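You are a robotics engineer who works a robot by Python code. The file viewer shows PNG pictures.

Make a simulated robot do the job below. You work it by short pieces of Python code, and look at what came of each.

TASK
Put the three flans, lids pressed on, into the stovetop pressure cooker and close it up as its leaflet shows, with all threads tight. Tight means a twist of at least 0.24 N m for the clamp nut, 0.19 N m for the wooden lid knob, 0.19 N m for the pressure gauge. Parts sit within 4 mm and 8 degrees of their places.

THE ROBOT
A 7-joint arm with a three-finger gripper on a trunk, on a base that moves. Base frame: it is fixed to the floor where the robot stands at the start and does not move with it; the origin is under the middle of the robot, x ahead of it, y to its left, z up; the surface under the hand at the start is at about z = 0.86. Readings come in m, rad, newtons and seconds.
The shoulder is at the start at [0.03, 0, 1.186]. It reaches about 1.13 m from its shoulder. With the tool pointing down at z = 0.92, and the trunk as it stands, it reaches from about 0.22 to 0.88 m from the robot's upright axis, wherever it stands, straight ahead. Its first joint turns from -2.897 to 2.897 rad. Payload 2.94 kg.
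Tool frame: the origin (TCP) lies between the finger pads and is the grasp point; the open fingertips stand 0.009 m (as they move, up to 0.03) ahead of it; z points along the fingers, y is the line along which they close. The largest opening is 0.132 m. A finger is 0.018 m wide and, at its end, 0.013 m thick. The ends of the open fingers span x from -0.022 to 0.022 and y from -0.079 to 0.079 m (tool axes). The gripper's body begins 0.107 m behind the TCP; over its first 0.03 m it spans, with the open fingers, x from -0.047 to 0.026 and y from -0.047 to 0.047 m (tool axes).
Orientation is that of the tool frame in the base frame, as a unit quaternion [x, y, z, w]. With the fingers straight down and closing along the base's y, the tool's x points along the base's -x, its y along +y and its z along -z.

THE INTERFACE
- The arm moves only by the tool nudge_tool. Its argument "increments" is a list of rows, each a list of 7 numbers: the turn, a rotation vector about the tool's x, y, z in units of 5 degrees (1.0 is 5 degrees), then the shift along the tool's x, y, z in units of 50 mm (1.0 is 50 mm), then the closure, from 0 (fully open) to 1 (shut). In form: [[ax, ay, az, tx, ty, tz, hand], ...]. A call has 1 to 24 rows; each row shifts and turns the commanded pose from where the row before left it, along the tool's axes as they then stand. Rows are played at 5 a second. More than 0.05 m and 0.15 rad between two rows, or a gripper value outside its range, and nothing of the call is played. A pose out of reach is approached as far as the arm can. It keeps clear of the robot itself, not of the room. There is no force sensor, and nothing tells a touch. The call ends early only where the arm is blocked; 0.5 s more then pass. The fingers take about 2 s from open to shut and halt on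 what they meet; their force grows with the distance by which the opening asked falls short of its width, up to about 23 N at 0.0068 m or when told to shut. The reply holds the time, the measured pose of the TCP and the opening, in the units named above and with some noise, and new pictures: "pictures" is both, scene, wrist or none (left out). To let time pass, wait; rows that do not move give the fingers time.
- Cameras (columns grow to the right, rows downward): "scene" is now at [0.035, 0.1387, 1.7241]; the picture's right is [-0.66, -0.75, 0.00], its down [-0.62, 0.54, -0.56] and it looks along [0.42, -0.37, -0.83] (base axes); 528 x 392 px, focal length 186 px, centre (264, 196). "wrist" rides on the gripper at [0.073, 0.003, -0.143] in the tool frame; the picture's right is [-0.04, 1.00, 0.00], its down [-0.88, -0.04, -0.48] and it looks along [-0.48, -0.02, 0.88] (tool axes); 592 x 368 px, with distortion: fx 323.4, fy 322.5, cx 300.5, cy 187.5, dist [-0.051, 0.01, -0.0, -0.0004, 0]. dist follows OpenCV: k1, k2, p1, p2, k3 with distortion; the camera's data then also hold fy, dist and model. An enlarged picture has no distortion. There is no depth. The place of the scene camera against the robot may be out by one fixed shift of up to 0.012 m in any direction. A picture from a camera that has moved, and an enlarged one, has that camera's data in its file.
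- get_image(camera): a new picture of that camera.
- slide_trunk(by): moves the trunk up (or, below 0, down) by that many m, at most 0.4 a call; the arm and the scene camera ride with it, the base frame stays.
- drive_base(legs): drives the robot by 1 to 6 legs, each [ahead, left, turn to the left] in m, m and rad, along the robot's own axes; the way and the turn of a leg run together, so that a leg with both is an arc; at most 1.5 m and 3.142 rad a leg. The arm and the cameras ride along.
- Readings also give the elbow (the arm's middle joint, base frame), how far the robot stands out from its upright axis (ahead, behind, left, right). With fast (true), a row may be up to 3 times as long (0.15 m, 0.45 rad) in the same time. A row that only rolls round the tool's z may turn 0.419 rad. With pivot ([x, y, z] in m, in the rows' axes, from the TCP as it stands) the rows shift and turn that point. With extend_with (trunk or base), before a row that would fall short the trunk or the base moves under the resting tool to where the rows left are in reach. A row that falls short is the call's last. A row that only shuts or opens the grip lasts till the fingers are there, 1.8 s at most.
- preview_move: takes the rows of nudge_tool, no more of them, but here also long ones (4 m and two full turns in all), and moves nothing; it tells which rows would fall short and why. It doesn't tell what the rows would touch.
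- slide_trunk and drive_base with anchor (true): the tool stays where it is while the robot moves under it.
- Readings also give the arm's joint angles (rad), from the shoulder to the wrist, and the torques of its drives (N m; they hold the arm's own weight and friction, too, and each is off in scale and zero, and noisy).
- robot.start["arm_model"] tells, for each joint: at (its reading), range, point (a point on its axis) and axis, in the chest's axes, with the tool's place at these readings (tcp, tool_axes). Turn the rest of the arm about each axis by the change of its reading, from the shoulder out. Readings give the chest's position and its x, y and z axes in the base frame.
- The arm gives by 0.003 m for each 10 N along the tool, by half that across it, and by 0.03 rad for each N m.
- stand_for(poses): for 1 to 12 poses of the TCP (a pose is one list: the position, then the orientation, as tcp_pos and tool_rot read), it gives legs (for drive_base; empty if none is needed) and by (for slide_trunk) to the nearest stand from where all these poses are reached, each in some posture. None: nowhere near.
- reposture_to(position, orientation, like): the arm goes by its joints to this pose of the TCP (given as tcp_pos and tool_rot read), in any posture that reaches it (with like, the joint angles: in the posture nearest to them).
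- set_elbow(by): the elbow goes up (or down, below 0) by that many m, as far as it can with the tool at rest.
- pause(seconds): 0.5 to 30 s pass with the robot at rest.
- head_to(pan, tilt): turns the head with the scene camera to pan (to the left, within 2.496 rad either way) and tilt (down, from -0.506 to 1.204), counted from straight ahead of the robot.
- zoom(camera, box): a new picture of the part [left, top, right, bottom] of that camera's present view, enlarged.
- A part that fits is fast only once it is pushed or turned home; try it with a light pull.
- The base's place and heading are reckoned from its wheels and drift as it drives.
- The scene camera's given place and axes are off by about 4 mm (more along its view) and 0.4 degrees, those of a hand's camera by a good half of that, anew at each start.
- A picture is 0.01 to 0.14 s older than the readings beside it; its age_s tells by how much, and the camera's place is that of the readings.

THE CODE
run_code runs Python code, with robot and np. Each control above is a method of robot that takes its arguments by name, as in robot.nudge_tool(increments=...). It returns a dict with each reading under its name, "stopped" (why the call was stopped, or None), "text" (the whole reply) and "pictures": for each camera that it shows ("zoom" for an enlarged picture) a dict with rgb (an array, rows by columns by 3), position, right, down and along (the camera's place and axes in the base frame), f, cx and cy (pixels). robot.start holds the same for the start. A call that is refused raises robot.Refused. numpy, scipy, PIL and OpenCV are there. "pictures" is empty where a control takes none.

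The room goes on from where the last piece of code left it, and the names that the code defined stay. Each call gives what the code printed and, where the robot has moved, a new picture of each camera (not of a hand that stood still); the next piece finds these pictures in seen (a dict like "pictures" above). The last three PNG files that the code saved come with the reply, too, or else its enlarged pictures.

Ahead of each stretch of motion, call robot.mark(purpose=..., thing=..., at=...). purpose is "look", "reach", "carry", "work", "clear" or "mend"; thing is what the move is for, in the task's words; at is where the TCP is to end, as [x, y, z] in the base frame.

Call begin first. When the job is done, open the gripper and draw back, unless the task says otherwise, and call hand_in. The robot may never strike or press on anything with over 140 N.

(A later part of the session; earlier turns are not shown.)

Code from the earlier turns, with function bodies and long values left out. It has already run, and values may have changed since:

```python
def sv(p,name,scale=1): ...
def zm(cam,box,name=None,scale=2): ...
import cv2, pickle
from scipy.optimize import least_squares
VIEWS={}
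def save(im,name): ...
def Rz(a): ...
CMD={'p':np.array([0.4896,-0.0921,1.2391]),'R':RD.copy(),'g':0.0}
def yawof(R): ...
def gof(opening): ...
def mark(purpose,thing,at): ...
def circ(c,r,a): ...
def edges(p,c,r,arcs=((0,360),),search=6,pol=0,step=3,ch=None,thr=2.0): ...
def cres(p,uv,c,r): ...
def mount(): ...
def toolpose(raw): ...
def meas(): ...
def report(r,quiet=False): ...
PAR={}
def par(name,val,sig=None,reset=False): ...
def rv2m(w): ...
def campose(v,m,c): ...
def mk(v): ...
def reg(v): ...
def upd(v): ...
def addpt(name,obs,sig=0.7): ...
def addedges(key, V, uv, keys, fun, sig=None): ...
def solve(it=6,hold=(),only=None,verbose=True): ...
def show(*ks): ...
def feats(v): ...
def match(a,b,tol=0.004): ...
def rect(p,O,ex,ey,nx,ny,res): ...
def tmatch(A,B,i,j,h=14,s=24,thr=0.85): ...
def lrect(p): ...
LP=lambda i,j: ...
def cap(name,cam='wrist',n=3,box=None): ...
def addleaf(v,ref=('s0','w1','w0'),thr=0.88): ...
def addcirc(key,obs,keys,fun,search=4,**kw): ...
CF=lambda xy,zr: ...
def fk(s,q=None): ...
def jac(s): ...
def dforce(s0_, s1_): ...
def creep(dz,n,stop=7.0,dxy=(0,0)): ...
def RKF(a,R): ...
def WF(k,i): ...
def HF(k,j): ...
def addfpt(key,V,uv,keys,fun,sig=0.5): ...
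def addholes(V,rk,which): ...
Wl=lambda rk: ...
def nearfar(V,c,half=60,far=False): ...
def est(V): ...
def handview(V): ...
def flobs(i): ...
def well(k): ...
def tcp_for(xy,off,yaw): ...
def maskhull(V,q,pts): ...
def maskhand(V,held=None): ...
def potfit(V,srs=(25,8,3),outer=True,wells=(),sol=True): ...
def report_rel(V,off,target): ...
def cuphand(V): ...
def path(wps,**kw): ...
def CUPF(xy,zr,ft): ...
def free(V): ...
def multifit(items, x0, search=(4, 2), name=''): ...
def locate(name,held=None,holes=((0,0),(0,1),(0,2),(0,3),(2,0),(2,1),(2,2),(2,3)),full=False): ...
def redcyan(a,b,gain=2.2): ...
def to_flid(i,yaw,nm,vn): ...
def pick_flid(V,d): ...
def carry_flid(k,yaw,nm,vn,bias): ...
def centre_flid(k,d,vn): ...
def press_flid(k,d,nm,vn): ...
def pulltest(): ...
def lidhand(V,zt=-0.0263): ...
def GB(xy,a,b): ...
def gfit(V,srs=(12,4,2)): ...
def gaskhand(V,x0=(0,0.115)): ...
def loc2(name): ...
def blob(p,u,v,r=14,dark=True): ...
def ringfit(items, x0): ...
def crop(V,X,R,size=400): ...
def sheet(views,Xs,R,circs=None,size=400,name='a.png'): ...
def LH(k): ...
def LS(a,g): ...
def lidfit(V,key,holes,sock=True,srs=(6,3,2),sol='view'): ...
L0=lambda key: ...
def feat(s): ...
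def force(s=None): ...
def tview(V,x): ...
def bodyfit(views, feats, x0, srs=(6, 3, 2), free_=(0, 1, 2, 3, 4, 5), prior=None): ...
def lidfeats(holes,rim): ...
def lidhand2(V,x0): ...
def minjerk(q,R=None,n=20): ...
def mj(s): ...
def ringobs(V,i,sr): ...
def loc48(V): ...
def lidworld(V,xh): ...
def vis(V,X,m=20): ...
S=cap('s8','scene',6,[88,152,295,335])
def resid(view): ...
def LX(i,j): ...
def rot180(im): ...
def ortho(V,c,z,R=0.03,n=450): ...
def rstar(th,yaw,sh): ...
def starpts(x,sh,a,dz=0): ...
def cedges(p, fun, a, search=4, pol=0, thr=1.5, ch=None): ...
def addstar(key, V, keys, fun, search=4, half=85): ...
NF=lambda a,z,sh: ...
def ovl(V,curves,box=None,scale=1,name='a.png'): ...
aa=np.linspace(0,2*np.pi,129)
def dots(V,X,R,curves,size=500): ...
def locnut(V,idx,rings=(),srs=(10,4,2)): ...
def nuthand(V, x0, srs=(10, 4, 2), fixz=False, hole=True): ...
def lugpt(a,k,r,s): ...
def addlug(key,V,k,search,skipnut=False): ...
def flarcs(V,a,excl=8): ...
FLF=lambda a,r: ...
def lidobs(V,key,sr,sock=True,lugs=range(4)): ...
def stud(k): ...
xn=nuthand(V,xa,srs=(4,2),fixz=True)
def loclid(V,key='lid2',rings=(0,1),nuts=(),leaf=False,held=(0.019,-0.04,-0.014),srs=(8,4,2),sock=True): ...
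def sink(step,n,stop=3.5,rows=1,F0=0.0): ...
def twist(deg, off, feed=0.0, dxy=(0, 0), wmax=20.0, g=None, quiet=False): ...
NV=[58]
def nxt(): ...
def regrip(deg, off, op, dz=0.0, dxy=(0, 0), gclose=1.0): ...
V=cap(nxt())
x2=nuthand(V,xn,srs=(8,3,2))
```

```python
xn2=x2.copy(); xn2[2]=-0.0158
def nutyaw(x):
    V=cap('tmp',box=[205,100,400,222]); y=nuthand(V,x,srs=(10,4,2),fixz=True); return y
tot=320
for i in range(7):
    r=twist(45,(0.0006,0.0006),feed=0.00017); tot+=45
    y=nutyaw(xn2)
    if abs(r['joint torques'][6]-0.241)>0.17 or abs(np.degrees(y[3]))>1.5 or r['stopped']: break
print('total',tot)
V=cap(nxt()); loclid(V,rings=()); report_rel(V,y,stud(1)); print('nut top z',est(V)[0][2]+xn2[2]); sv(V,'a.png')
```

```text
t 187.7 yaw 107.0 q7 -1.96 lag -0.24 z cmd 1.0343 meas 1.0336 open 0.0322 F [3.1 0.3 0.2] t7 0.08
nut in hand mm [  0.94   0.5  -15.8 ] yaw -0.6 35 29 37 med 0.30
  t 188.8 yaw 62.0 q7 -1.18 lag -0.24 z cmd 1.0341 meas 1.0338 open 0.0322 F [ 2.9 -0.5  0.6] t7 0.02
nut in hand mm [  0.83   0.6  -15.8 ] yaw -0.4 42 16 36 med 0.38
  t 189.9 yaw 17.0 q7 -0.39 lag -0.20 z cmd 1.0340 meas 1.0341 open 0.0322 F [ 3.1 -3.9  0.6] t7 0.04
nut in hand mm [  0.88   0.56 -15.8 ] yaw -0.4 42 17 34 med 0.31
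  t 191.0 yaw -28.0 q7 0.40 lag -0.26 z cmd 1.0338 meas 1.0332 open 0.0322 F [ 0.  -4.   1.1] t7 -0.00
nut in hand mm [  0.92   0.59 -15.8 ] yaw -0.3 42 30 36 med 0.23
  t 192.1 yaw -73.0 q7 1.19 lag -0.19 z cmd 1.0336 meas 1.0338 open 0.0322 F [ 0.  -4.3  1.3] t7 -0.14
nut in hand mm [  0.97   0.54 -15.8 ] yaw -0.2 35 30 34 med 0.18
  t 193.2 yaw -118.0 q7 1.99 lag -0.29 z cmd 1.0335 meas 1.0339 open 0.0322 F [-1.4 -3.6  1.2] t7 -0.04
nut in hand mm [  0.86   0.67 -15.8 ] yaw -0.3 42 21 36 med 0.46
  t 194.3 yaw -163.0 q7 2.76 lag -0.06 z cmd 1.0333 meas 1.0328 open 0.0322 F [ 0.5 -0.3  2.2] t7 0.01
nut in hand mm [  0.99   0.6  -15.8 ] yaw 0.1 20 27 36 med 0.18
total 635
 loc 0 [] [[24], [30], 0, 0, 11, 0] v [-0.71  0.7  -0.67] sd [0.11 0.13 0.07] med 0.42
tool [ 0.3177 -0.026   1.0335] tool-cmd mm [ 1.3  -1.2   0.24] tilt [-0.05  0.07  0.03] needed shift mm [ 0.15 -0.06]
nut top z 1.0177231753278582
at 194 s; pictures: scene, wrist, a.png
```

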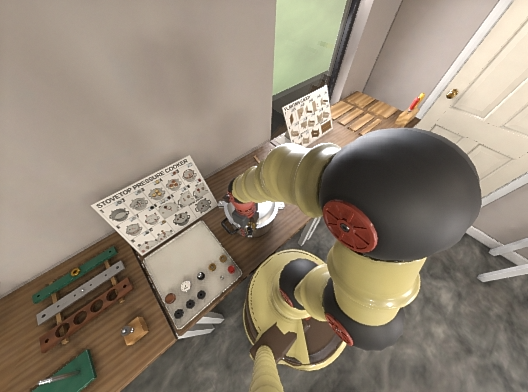

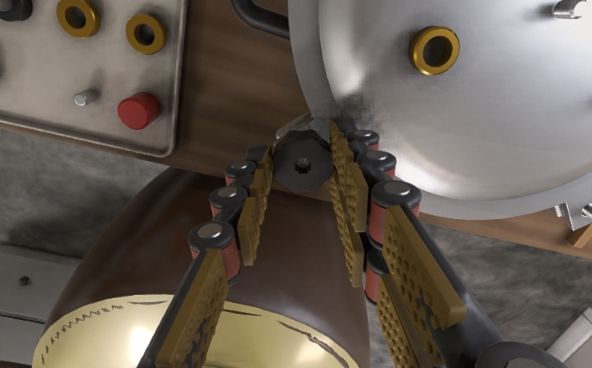

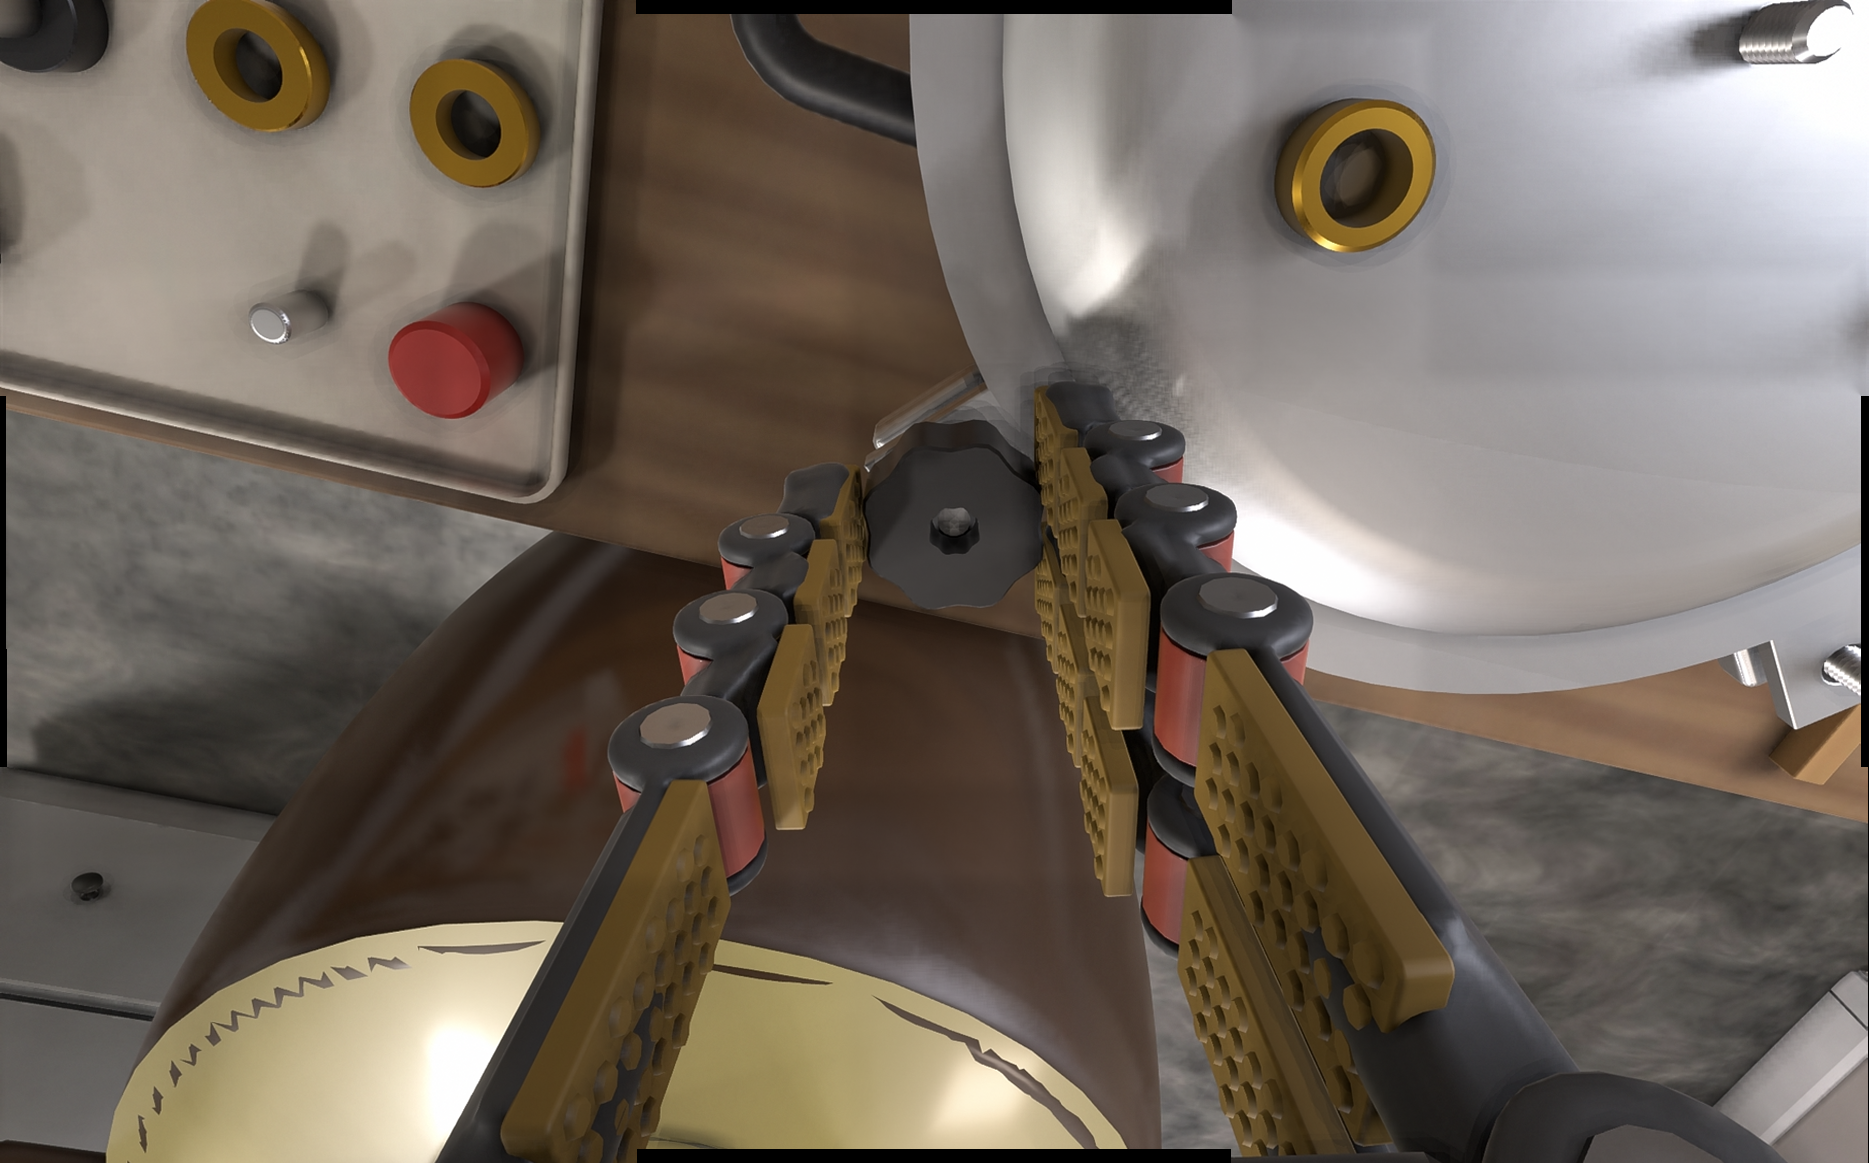

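```python
regrip(315,(0.0006,0.0006),0.041,dz=0.0003,dxy=(0,0))
V=cap(nxt()); loclid(V,nuts=(1,2,3)); x2=nuthand(V,xn2,srs=(8,3,2)); d=report_rel(V,x2,stud(1)); print('nut top z',est(V)[0][2]+x2[2])
xn2=x2.copy(); xn2[2]-=0.0006
for i in range(10):
    r=twist(30,(0.0006,0.0006),feed=0.0001); tot+=30
    y=nutyaw(xn2)
    if abs(r['joint torques'][6]-0.241)>0.17 or abs(np.degrees(y[3]))>1.5 or r['stopped']: break
print('total',tot)
V=cap(nxt()); loclid(V,rings=()); report_rel(V,y,stud(1)); print('nut top z',est(V)[0][2]+xn2[2]); sv(V,'a.png')
```

```text
regrip t 199.2 yaw 152.0 q7 -2.74 open 0.0322 F [-0.6  0.1  1.5] t7 -0.00 
 loc 0 [[45], [45], 39, 35, 46] [[48], [0], 0, 0, 0, 0] v [-1.97 -0.58 -0.82] sd [0.15 0.11 0.11] med 0.19
nut in hand mm [ -0.51   0.56 -15.52] yaw 0.3 14 32 37 med 0.16
tool [ 0.3167 -0.0263  1.0338] tool-cmd mm [-0.13 -1.03  0.2 ] tilt [-0.   -0.06 -0.15] needed shift mm [0.17 0.12]
nut top z 1.0182623720483588
  t 200.2 yaw 122.0 q7 -2.22 lag -0.04 z cmd 1.0335 meas 1.0329 open 0.0322 F [-2.2  1.6  1.1] t7 0.05
nut in hand mm [ -0.36   0.54 -16.12] yaw 0.2 37 27 36 med 0.18
  t 201.1 yaw 92.0 q7 -1.71 lag 0.10 z cmd 1.0334 meas 1.0330 open 0.0322 F [ 1.5  2.  -0. ] t7 -0.10
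nut in hand mm [ -0.57   0.64 -16.12] yaw 0.0 42 17 33 med 0.61
  t 202.0 yaw 62.0 q7 -1.19 lag 0.09 z cmd 1.0333 meas 1.0325 open 0.0322 F [2.1 2.1 0.6] t7 -0.05
nut in hand mm [ -0.5    0.54 -16.12] yaw 0.2 42 20 37 med 0.41
  t 203.2 yaw 32.0 q7 -0.66 lag -0.09 z cmd 1.0332 meas 1.0326 open 0.0322 F [ 6.   3.1 -2.7] t7 -0.01
nut in hand mm [ -0.44   0.54 -16.12] yaw 0.1 42 18 37 med 0.40
  t 204.1 yaw 2.0 q7 -0.13 lag 0.11 z cmd 1.0331 meas 1.0327 open 0.0322 F [ 6.3 -1.3 -3.3] t7 -0.00
nut in hand mm [ -0.32   0.61 -16.12] yaw 0.2 42 23 34 med 0.31
  t 205.0 yaw -28.0 q7 0.40 lag 0.30 z cmd 1.0330 meas 1.0327 open 0.0322 F [ 2.7 -6.3  0.1] t7 -0.11
nut in hand mm [ -0.24   0.56 -16.12] yaw 0.2 41 30 35 med 0.22
  t 205.8 yaw -58.0 q7 0.92 lag 0.37 z cmd 1.0329 meas 1.0331 open 0.0322 F [ 1.9 -6.1  1.8] t7 -0.08
nut in hand mm [ -0.18   0.55 -16.12] yaw 0.2 37 35 37 med 0.22
  t 207.0 yaw -88.0 q7 1.45 lag -0.19 z cmd 1.0328 meas 1.0328 open 0.0322 F [-0.6 -4.3  1.8] t7 0.08
nut in hand mm [ -0.09   0.55 -16.12] yaw 0.2 34 29 36 med 0.23
  t 207.9 yaw -118.0 q7 1.97 lag 0.24 z cmd 1.0327 meas 1.0330 open 0.0322 F [-1.5 -2.  -1.8] t7 0.05
nut in hand mm [ -0.18   0.68 -16.12] yaw 0.3 42 20 36 med 0.49
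  t 208.9 yaw -148.0 q7 2.50 lag 0.21 z cmd 1.0326 meas 1.0325 open 0.0322 F [-0.7 -3.8 -3.6] t7 0.03
nut in hand mm [ -0.09   0.64 -16.12] yaw 0.2 35 27 37 med 0.34
total 935
 loc 0 [] [[4], [30], 0, 0, 25, 0] v [ 0.52 -0.91  0.06] sd [0.13 0.21 0.26] med 0.11
tool [ 0.3167 -0.0266  1.0323] tool-cmd mm [ 0.57 -1.9  -0.24] tilt [-0.17  0.33  0.2 ] needed shift mm [-0.03  0.23]
nut top z 1.016219552407321
at 209 s; pictures: scene, wrist, a.png
```

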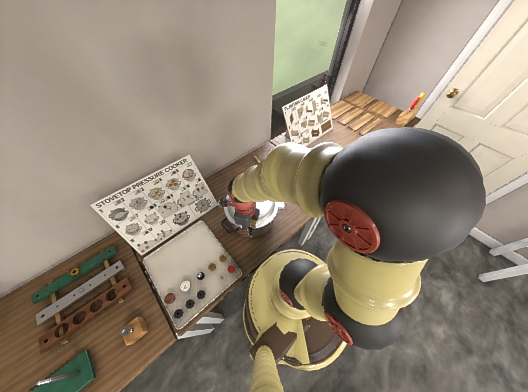

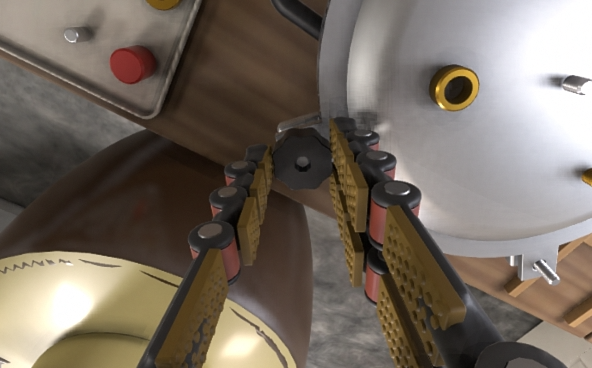

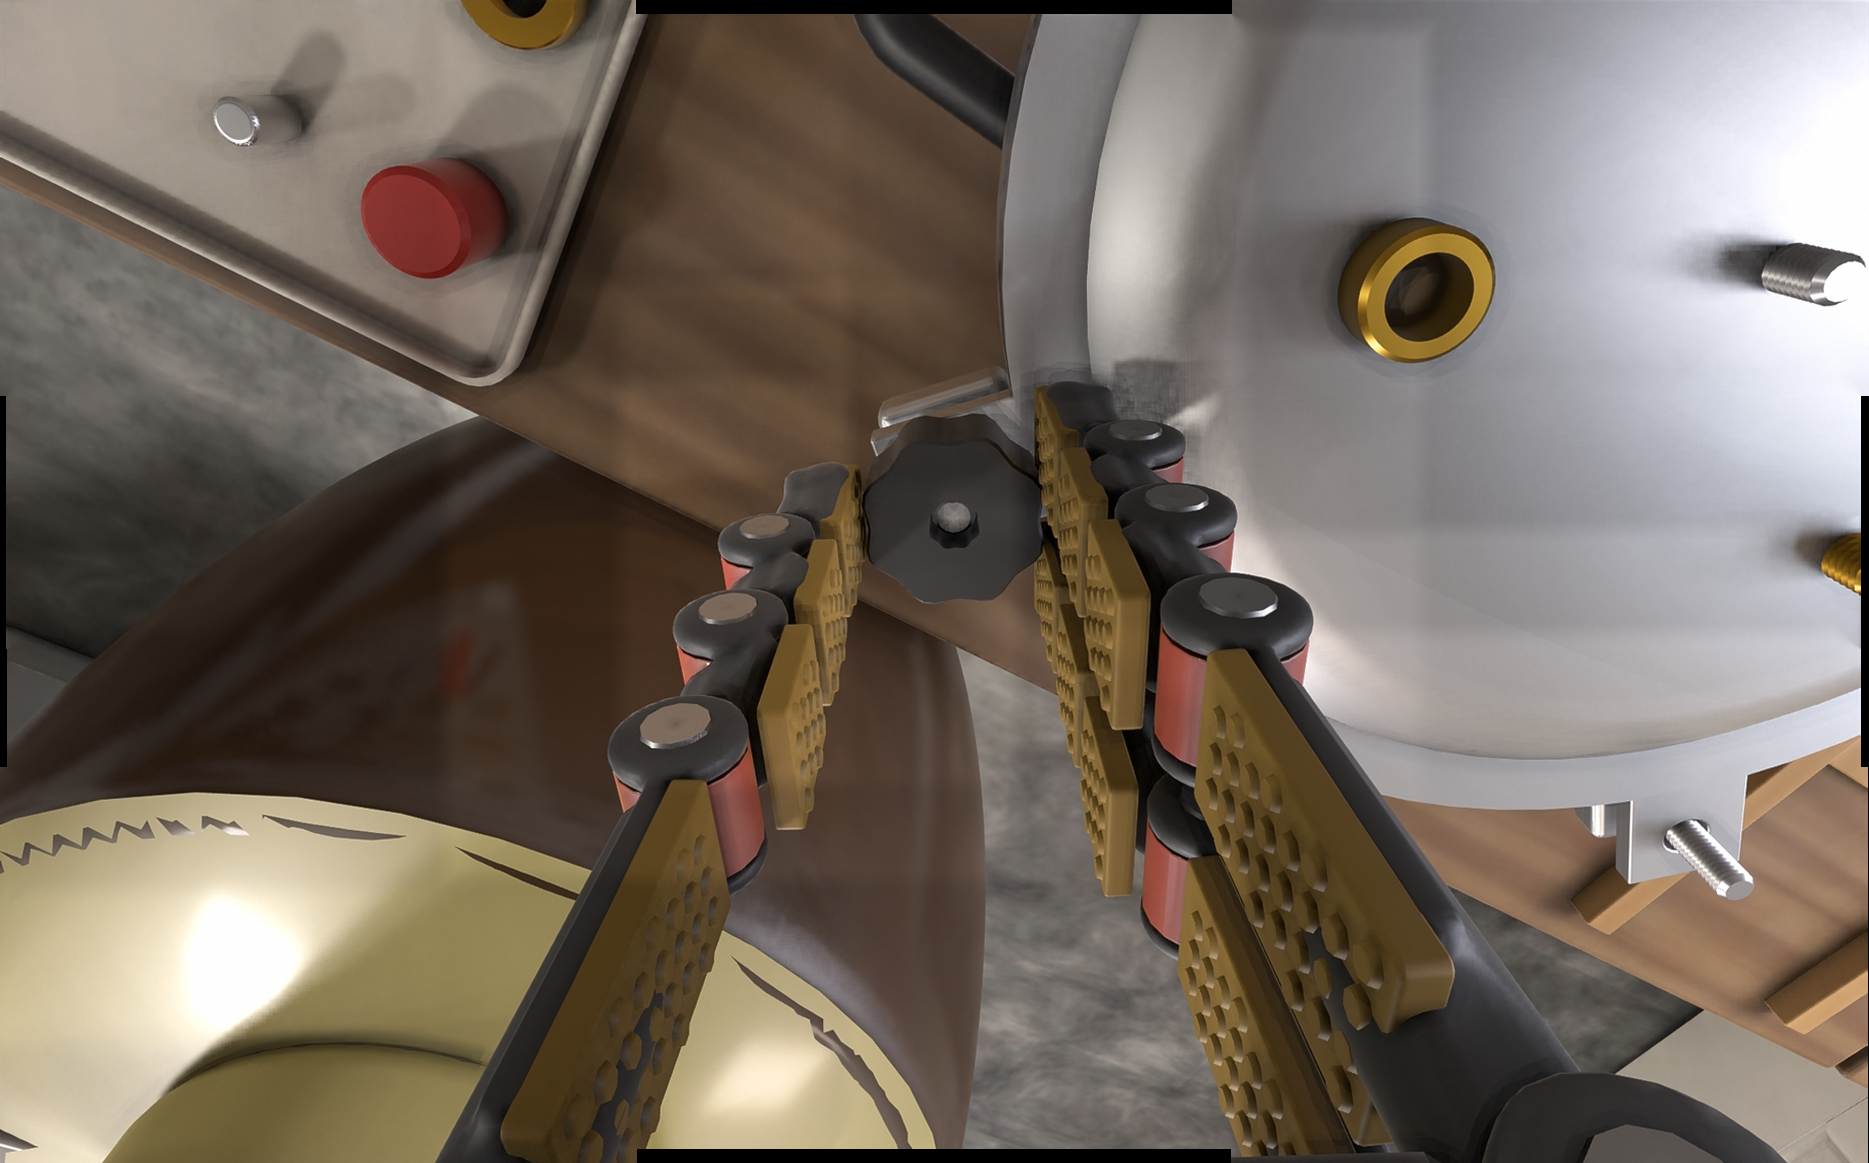

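```python
V=VIEWS['w%d'%NV[0]]; print(V['name']); ims=[]; a=aa[::4]
s=stud(2); h=LH(2)(PAR['lid2'],PAR['lidg'])
ims.append(dots(V,s-[0,0,0.008],0.022,[circ(s,0.003,a),circ(s-[0,0,0.001],0.004,a),circ([s[0],s[1],h[2]],0.004,a),circ(h[:3],h[3],a)],600))
c=np.array([*PAR['lid2'][:2],PAR['lid2'][2]+0.0251]); ims.append(dots(V,c,0.018,[circ(c,0.003,a),circ(c-[0,0,0.0101],0.004,a)],600))
Z=zm('wrist',[250,105,350,175]); ims.append(cv2.resize(Z['rgb'],None,fx=600/Z['rgb'].shape[0],fy=600/Z['rgb'].shape[0],interpolation=cv2.INTER_CUBIC))
save(np.hstack(ims),'a.png')
S2=cap('s9','scene',6,[207,172,295,237]); sv(S2,'b.png',2)
```

```text
w66
at 209 s; pictures: b.png
```

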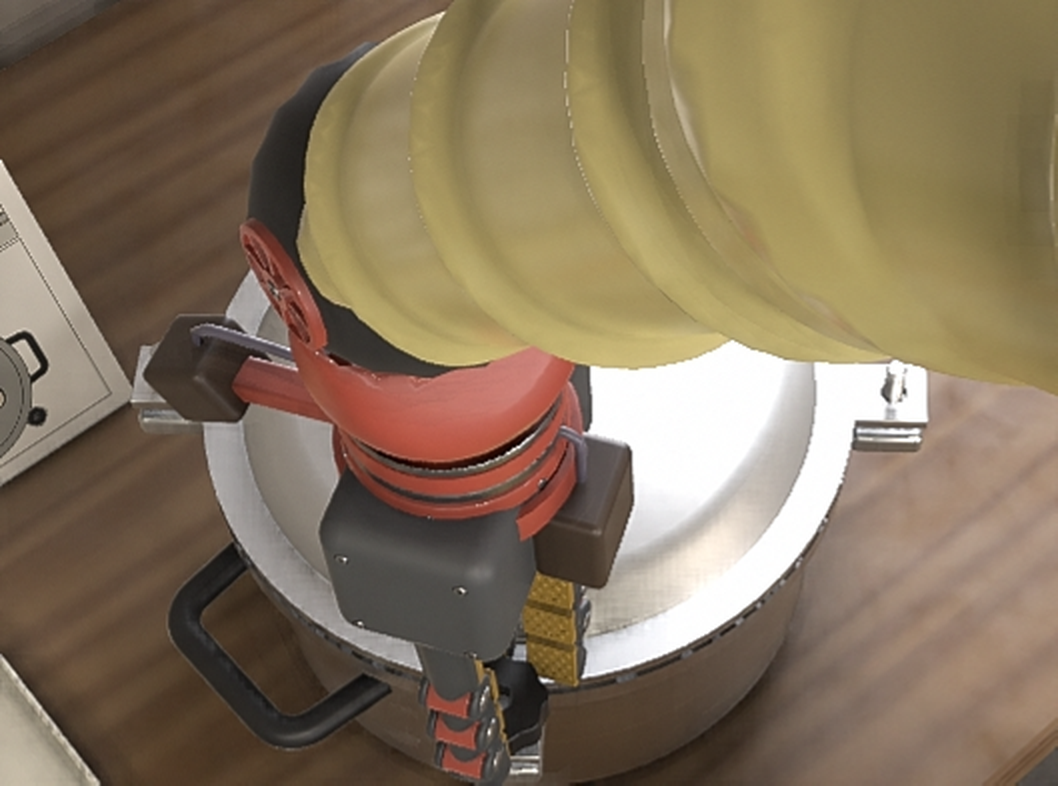

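```python
save(np.hstack(ims),'c.png')
b0=crop(S,stud(2)-[0,0,0.02],0.03,500)['rgb']; b1=crop(S2,stud(2)-[0,0,0.02],0.03,500)['rgb']; save(np.hstack([b0,b1]),'d.png')
```

```text
at 209 s; pictures: d.png
```

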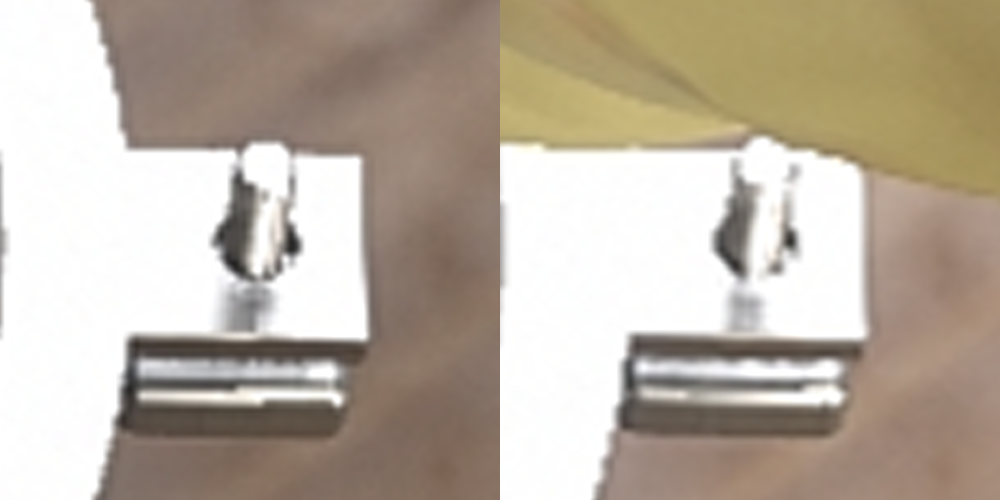

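```python
regrip(270,(0.0003,0.0006),0.041,dz=0.0003,dxy=(0.0002,-0.0001))
V=cap(nxt()); loclid(V,nuts=(1,2,3)); x2=nuthand(V,xn2,srs=(8,3,2)); d=report_rel(V,x2,stud(1)); print('nut top z',est(V)[0][2]+x2[2])
xn2=x2.copy(); xn2[2]-=0.0006
for i in range(9):
    r=twist(30,(0.0003,0.0006),feed=0.00012); tot+=30
    y=nutyaw(xn2)
    if abs(r['joint torques'][6]-0.241)>0.17 or abs(np.degrees(y[3]))>1.5 or r['stopped']: break
print('total',tot)
V=cap(nxt()); loclid(V,rings=()); report_rel(V,y,stud(1)); print('nut top z',est(V)[0][2]+xn2[2]); sv(V,'a.png')
```

```text
regrip t 213.4 yaw 122.0 q7 -2.22 open 0.0320 F [-2.7 -1.9  0.5] t7 -0.03 
 loc 0 [[0], [0], 0, 0, 0] [[49], [18], 0, 0, 0, 0] v [-0.57 -0.39 -0.6 ] sd [0.11 0.14 0.09] med 0.41
nut in hand mm [  0.42   0.61 -16.41] yaw -0.4 33 26 36 med 0.20
tool [ 0.3178 -0.0268  1.033 ] tool-cmd mm [ 0.71 -1.32  0.12] tilt [-0.08  0.28  0.17] needed shift mm [ 0.04 -0.19]
nut top z 1.0165848854960897
  t 214.4 yaw 92.0 q7 -1.70 lag 0.06 z cmd 1.0328 meas 1.0319 open 0.0320 F [-1.2 -0.1 -2. ] t7 0.01
nut in hand mm [  0.52   0.59 -17.01] yaw -0.5 42 21 32 med 0.44
  t 215.3 yaw 62.0 q7 -1.18 lag -0.26 z cmd 1.0326 meas 1.0322 open 0.0320 F [ 0.2  2.1 -2.9] t7 -0.00
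nut in hand mm [  0.57   0.62 -17.01] yaw -0.3 42 19 36 med 0.21
  t 216.2 yaw 32.0 q7 -0.66 lag -0.10 z cmd 1.0325 meas 1.0319 open 0.0320 F [ 1.1 -2.6 -2.3] t7 -0.03
nut in hand mm [  0.61   0.62 -17.01] yaw -0.3 42 22 35 med 0.30
  t 217.1 yaw 2.0 q7 -0.13 lag 0.04 z cmd 1.0324 meas 1.0325 open 0.0320 F [ 0.3 -4.6 -1.9] t7 -0.02
nut in hand mm [  0.67   0.65 -17.01] yaw -0.2 41 24 34 med 0.23
  t 218.0 yaw -28.0 q7 0.39 lag 0.00 z cmd 1.0323 meas 1.0326 open 0.0320 F [-0.3 -4.  -2.7] t7 0.01
nut in hand mm [  0.68   0.6  -17.01] yaw -0.2 41 32 35 med 0.25
  t 218.9 yaw -58.0 q7 0.91 lag -0.03 z cmd 1.0322 meas 1.0314 open 0.0320 F [ 0.8 -1.8  0.8] t7 -0.10
nut in hand mm [  0.66   0.6  -17.01] yaw -0.2 36 39 37 med 0.21
  t 220.0 yaw -88.0 q7 1.44 lag 0.01 z cmd 1.0320 meas 1.0316 open 0.0320 F [-1.5 -0.5  1.3] t7 0.04
nut in hand mm [  0.67   0.61 -17.01] yaw -0.2 32 30 36 med 0.20
  t 220.9 yaw -118.0 q7 1.96 lag 0.01 z cmd 1.0319 meas 1.0320 open 0.0320 F [-2.  -0.5  4.3] t7 0.02
nut in hand mm [  0.58   0.67 -17.01] yaw -0.1 41 23 36 med 0.29
  t 221.8 yaw -148.0 q7 2.49 lag -0.02 z cmd 1.0318 meas 1.0319 open 0.0320 F [-3.9  2.1  4.2] t7 0.01
nut in hand mm [  0.53   0.75 -17.01] yaw -0.6 40 21 37 med 0.38
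total 1205
 loc 0 [] [[4], [30], 0, 0, 25, 0] v [-1.23 -0.42 -0.38] sd [0.13 0.21 0.26] med 0.10
tool [ 0.317  -0.0265  1.0316] tool-cmd mm [ 0.59 -1.64 -0.25] tilt [-0.16  0.02  0.07] needed shift mm [0.13 0.49]
nut top z 1.0145442092101484
at 222 s; pictures: scene, wrist, a.png
```

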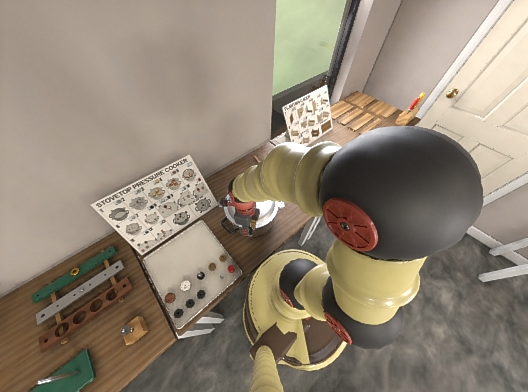

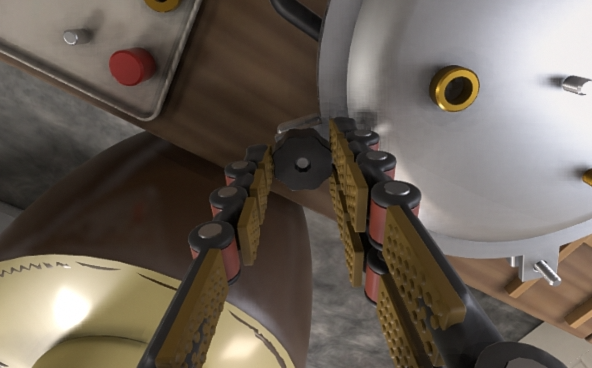

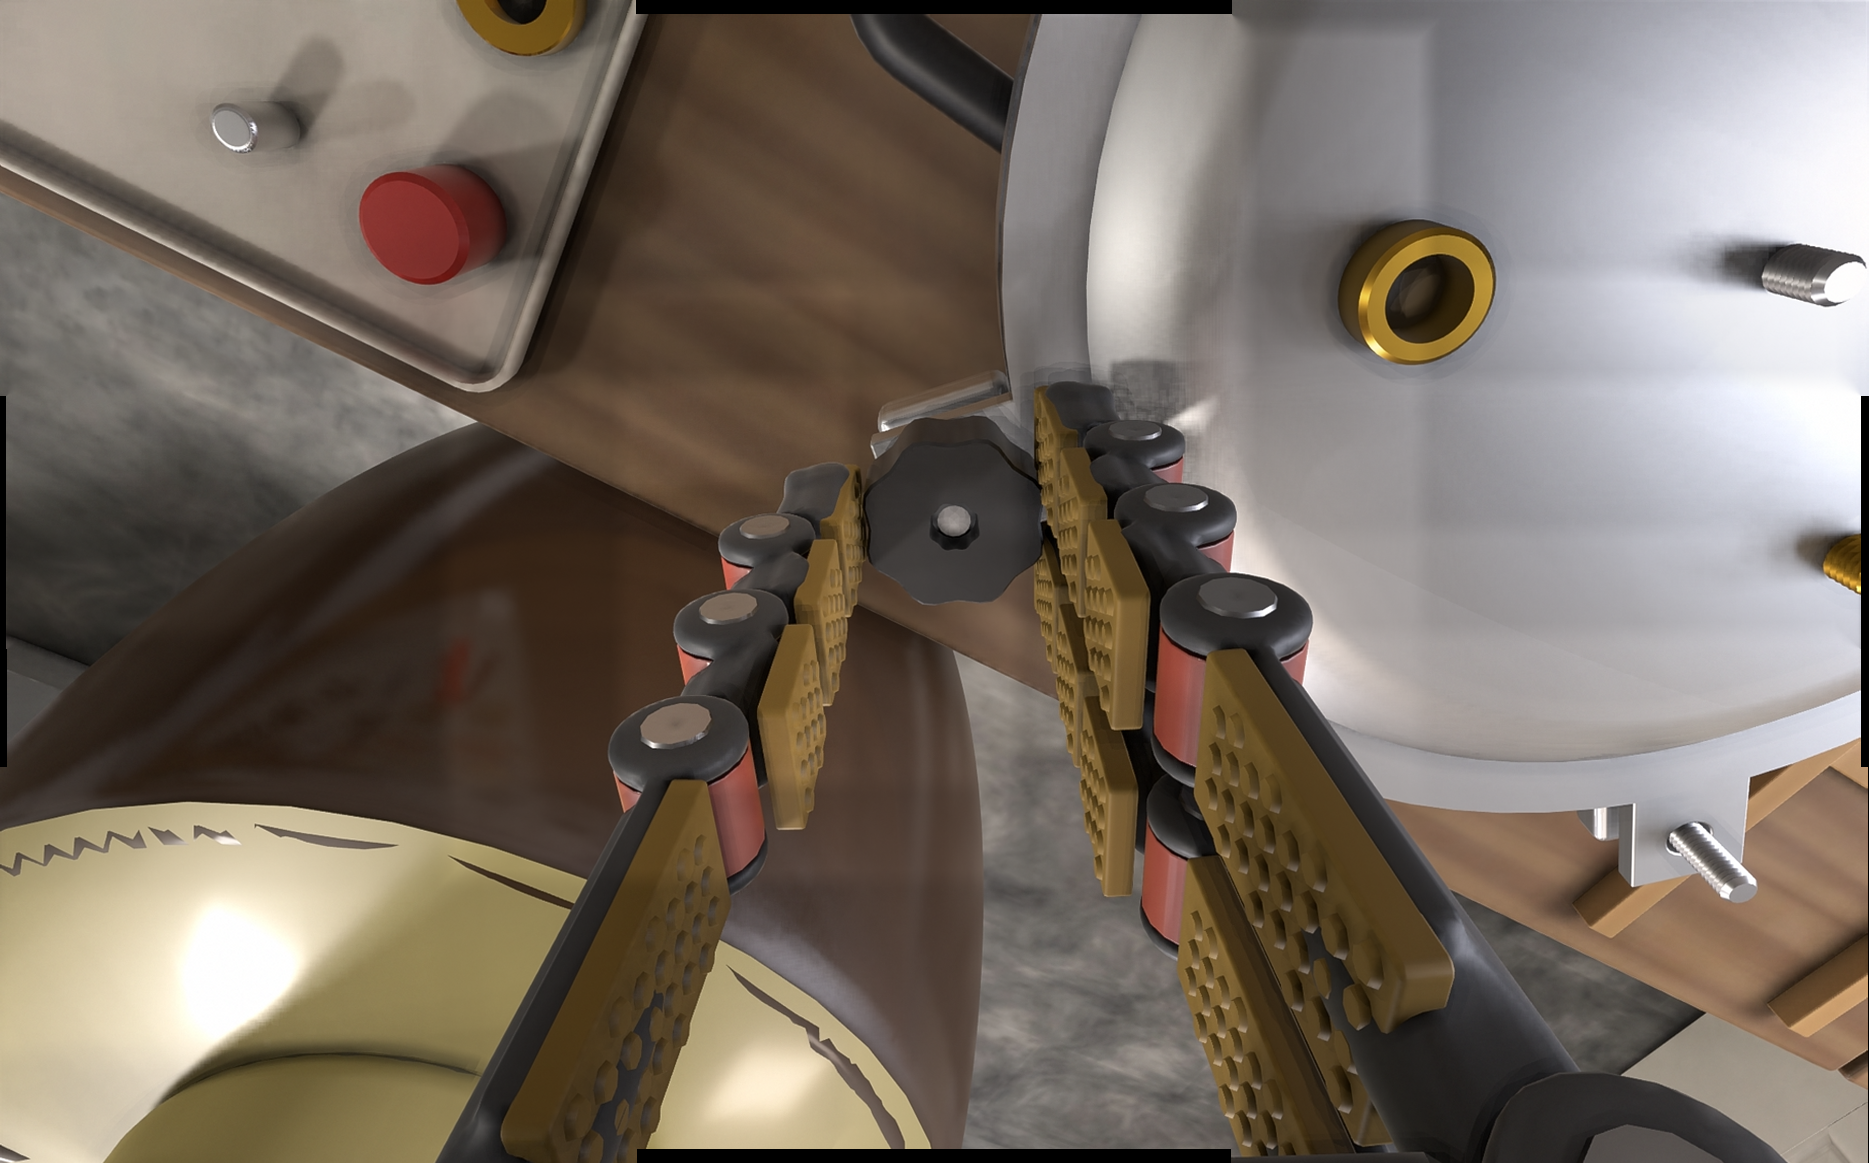

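```python
def tipdepth(V,x):
    H=free(V); y=nuthand(V,x,srs=(6,3,2),fixz=True); best=None
    for d0 in (0.001,0.003,0.005):
        d=d0
        for sr in(5,3,2):
            e=edges(H,np.array([y[0],y[1],y[2]-d]),0.003,((-100,100),),sr,pol=-1,step=10,thr=1.0)
            if len(e)<5: break
            so=least_squares(lambda z:cres(H,e,[y[0],y[1],y[2]-z[0]],0.003),[d],loss='cauchy',x_scale=1e-3); d=so.x[0]
        if len(e)>=5 and (best is None or len(e)>best[1]): best=(round(d*1e3,2),len(e),round(float(np.median(np.abs(so.fun))),2))
    return best,y
ims=[]
for k,z in (('w57',-0.0169),('w62',-0.0169),('w64',-0.0158),('w66',-0.0161),('w68',-0.0165)):
    b,y=tipdepth(VIEWS[k],[0.0004,0.0006,z,0]); print(k,b); H=free(VIEWS[k]); H['rgb']=np.clip(H['rgb']*2.0,0,255).astype('uint8')
    ims.append(dots(H,y[:3],0.007,[circ(y[:3],0.0045,aa[::6]),circ(y[:3]-[0,0,b[0]*1e-3 if b else 0],0.003,aa[::6])],380))
save(np.hstack(ims),'a.png')
save(np.hstack([rot180(crop(VIEWS['w8'],LP(603,258),0.012,800)['rgb']),rot180(crop(VIEWS['w58'],LP(603,258),0.012,800)['rgb'])]),'b.png')
```

```text
nut in hand mm [  0.37   0.6  -16.9 ] yaw 0.0 12 40 37 med 0.41
w57 (np.float64(6.77), 11, 0.11)
nut in hand mm [  0.42   0.68 -16.9 ] yaw 0.3 23 28 36 med 0.27
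w62 (np.float64(5.29), 14, 0.22)
nut in hand mm [  0.98   0.58 -15.8 ] yaw 0.1 19 27 36 med 0.15
w64 (np.float64(4.31), 17, 0.09)
nut in hand mm [ -0.17   0.65 -16.1 ] yaw 0.2 36 25 37 med 0.39
w66 (np.float64(2.97), 20, 0.26)
nut in hand mm [  0.27   0.74 -16.5 ] yaw -0.5 37 23 37 med 0.49
w68 (np.float64(1.84), 20, 0.56)
at 222 s; pictures: a.png, b.png
```

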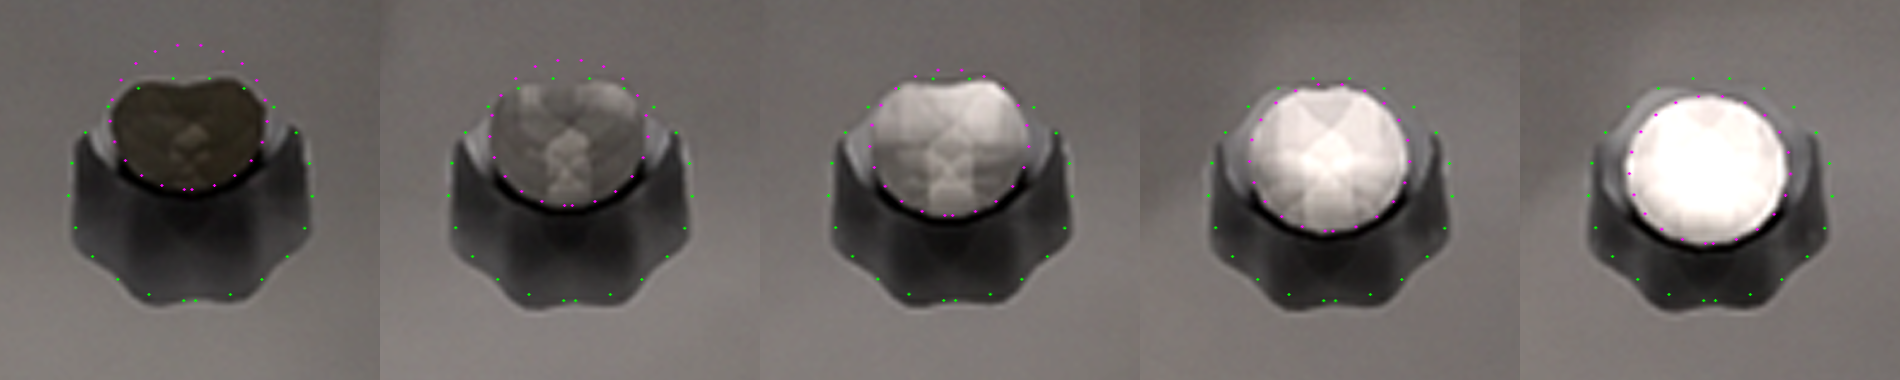

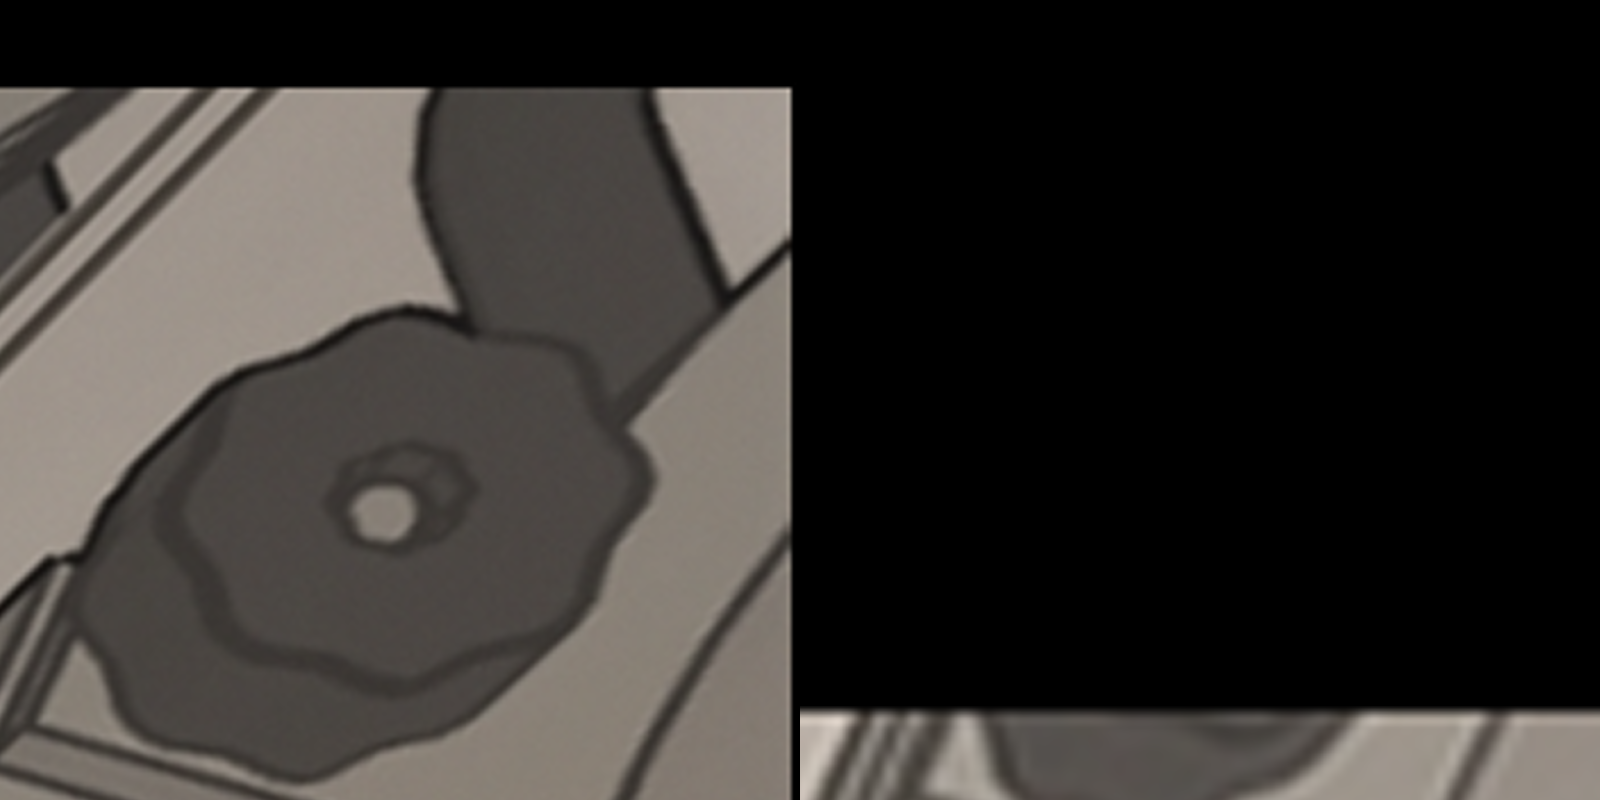

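```python
def regrip(deg,off,op,dz=0.0,dxy=(0,0),gclose=1.0,lift=0.0):
    # open, wind the wrist back (counter-clockwise) about the part's axis, and close again; one call
    piv=np.array([-off[0],off[1],0.]); R=CMD['R'].copy(); c=CMD['p']+R@piv; g=gof(op); rows=[]
    if lift: rows.append([0.,0.,0.,0.,0.,float(-lift/0.05),gof(op-0.004)]); c=c+R@np.array([0,0,-lift])
    n=int(np.ceil((deg-15)/23.5)); steps=[8.]+[(deg-15)/n]*n+[7.]; rows.append([0.]*6+[g])
    for i,s in enumerate(steps):
        d=np.array([dxy[0],dxy[1],dz])/2 if i in(0,len(steps)-1) else np.zeros(3); t=R.T@d
        rows.append([0.,0.,float(-s/5),*[float(v) for v in t/0.05],g]); c=c+d; R=R@Rz(np.radians(-s))
    if gclose is not None: rows.append([0.]*6+[float(gclose)])
    r=robot.nudge_tool(increments=rows,pivot=[float(v) for v in piv]); CMD.update(p=c-R@piv,R=R,g=g if gclose is None else gclose); report(r,True)
    print('  regrip t %.1f yaw %.1f q7 %.2f open %.4f'%(r['clock'],yawof(CMD['R']),r['joint angles'][6],r['opening']),'F',np.round(force(),1),'t7 %.2f'%(r['joint torques'][6]-0.241),r['stopped'] or '')
    return r
regrip(270,(0.0003,0.0006),0.040,lift=0.0027)
V=cap(nxt()); loclid(V,rings=()); x2=nuthand(V,[0.0004,0.0006,-0.0185,0],srs=(12,4,2)); d=report_rel(V,x2,stud(1)); print('nut top z',est(V)[0][2]+x2[2]); print(tipdepth(V,x2)[0])
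xn2=x2.copy()
for i in range(6):
    r=twist(30,(0.0003,0.0006),feed=0.00012); tot+=30
    y=nutyaw(xn2); print(tipdepth(VIEWS['tmp'],y)[0])
    if abs(r['joint torques'][6]-0.241)>0.17 or abs(np.degrees(y[3]))>1.5 or r['stopped']: break
print('total',tot)
V=cap(nxt()); loclid(V,rings=()); report_rel(V,y,stud(1)); print('nut top z',est(V)[0][2]+xn2[2]); sv(V,'a.png')
```

```text
regrip t 226.4 yaw 122.0 q7 -2.23 open 0.0325 F [-0.8 -0.5 -1.9] t7 -0.03 
 loc 0 [] [[47], [19], 0, 0, 0, 0] v [-0.89  0.45 -0.54] sd [0.11 0.14 0.09] med 0.39
nut in hand mm [  1.56   0.45 -18.15] yaw -1.1 34 26 37 med 0.24
tool [ 0.3182 -0.0279  1.0338] tool-cmd mm [ 1.06 -2.45 -0.75] tilt [-0.04  0.16  0.29] needed shift mm [ 0.14 -0.12]
nut top z 1.0156012005964148
nut in hand mm [  1.56   0.45 -18.15] yaw -1.1 34 26 37 med 0.22
(np.float64(2.19), 20, 0.09)
  t 227.4 yaw 92.0 q7 -1.69 lag -0.14 z cmd 1.0344 meas 1.0333 open 0.0325 F [ 0.7 -1.5 -0.8] t7 -0.04
nut in hand mm [  1.1    0.49 -18.15] yaw -0.7 42 20 34 med 0.54
nut in hand mm [  1.1    0.49 -18.15] yaw -0.7 42 20 34 med 0.54
(np.float64(1.82), 20, 0.15)
  t 228.3 yaw 62.0 q7 -1.16 lag -0.09 z cmd 1.0343 meas 1.0336 open 0.0325 F [ 0.4 -4.3 -2.1] t7 -0.09
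nut in hand mm [  1.08   0.55 -18.15] yaw -0.3 42 21 35 med 0.36
nut in hand mm [  1.08   0.55 -18.15] yaw -0.3 42 21 35 med 0.36
(np.float64(1.78), 20, 0.12)
  t 229.2 yaw 32.0 q7 -0.65 lag -0.19 z cmd 1.0341 meas 1.0339 open 0.0325 F [ 0.7 -2.5 -1. ] t7 -0.05
nut in hand mm [  1.04   0.53 -18.15] yaw 0.1 42 20 36 med 0.28
nut in hand mm [  1.04   0.53 -18.15] yaw 0.1 42 20 36 med 0.28
(np.float64(1.74), 20, 0.11)
  t 230.4 yaw 2.0 q7 -0.12 lag -0.19 z cmd 1.0340 meas 1.0328 open 0.0325 F [ 0.3 -4.5 -2.7] t7 -0.04
nut in hand mm [  1.08   0.58 -18.15] yaw 0.1 41 25 37 med 0.24
nut in hand mm [  1.08   0.58 -18.15] yaw 0.1 41 25 37 med 0.24
(np.float64(1.74), 20, 0.15)
  t 231.2 yaw -28.0 q7 0.40 lag 0.06 z cmd 1.0339 meas 1.0327 open 0.0325 F [-1.8 -1.1 -2. ] t7 0.03
nut in hand mm [  1.08   0.57 -18.15] yaw 0.2 42 36 36 med 0.22
nut in hand mm [  1.08   0.57 -18.15] yaw 0.2 42 36 36 med 0.22
(np.float64(1.66), 20, 0.08)
  t 232.2 yaw -58.0 q7 0.92 lag 0.09 z cmd 1.0338 meas 1.0335 open 0.0325 F [-2.8 -2.5 -0.8] t7 0.06
nut in hand mm [  1.07   0.54 -18.15] yaw 0.3 39 42 35 med 0.18
nut in hand mm [  1.07   0.54 -18.15] yaw 0.3 39 42 35 med 0.18
(np.float64(1.51), 20, 0.05)
total 1385
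 loc 0 [] [[8], [0], 19, 0, 0, 0] v [ 0.12 -0.75  0.04] sd [0.46 0.34 0.55] med 0.11
tool [ 0.3163 -0.0263  1.0329] tool-cmd mm [ 0.52 -0.72 -0.93] tilt [-0.14  0.22  0.1 ] needed shift mm [-0.21  0.01]
nut top z 1.0147035859366456
at 232 s; pictures: scene, wrist, a.png
```

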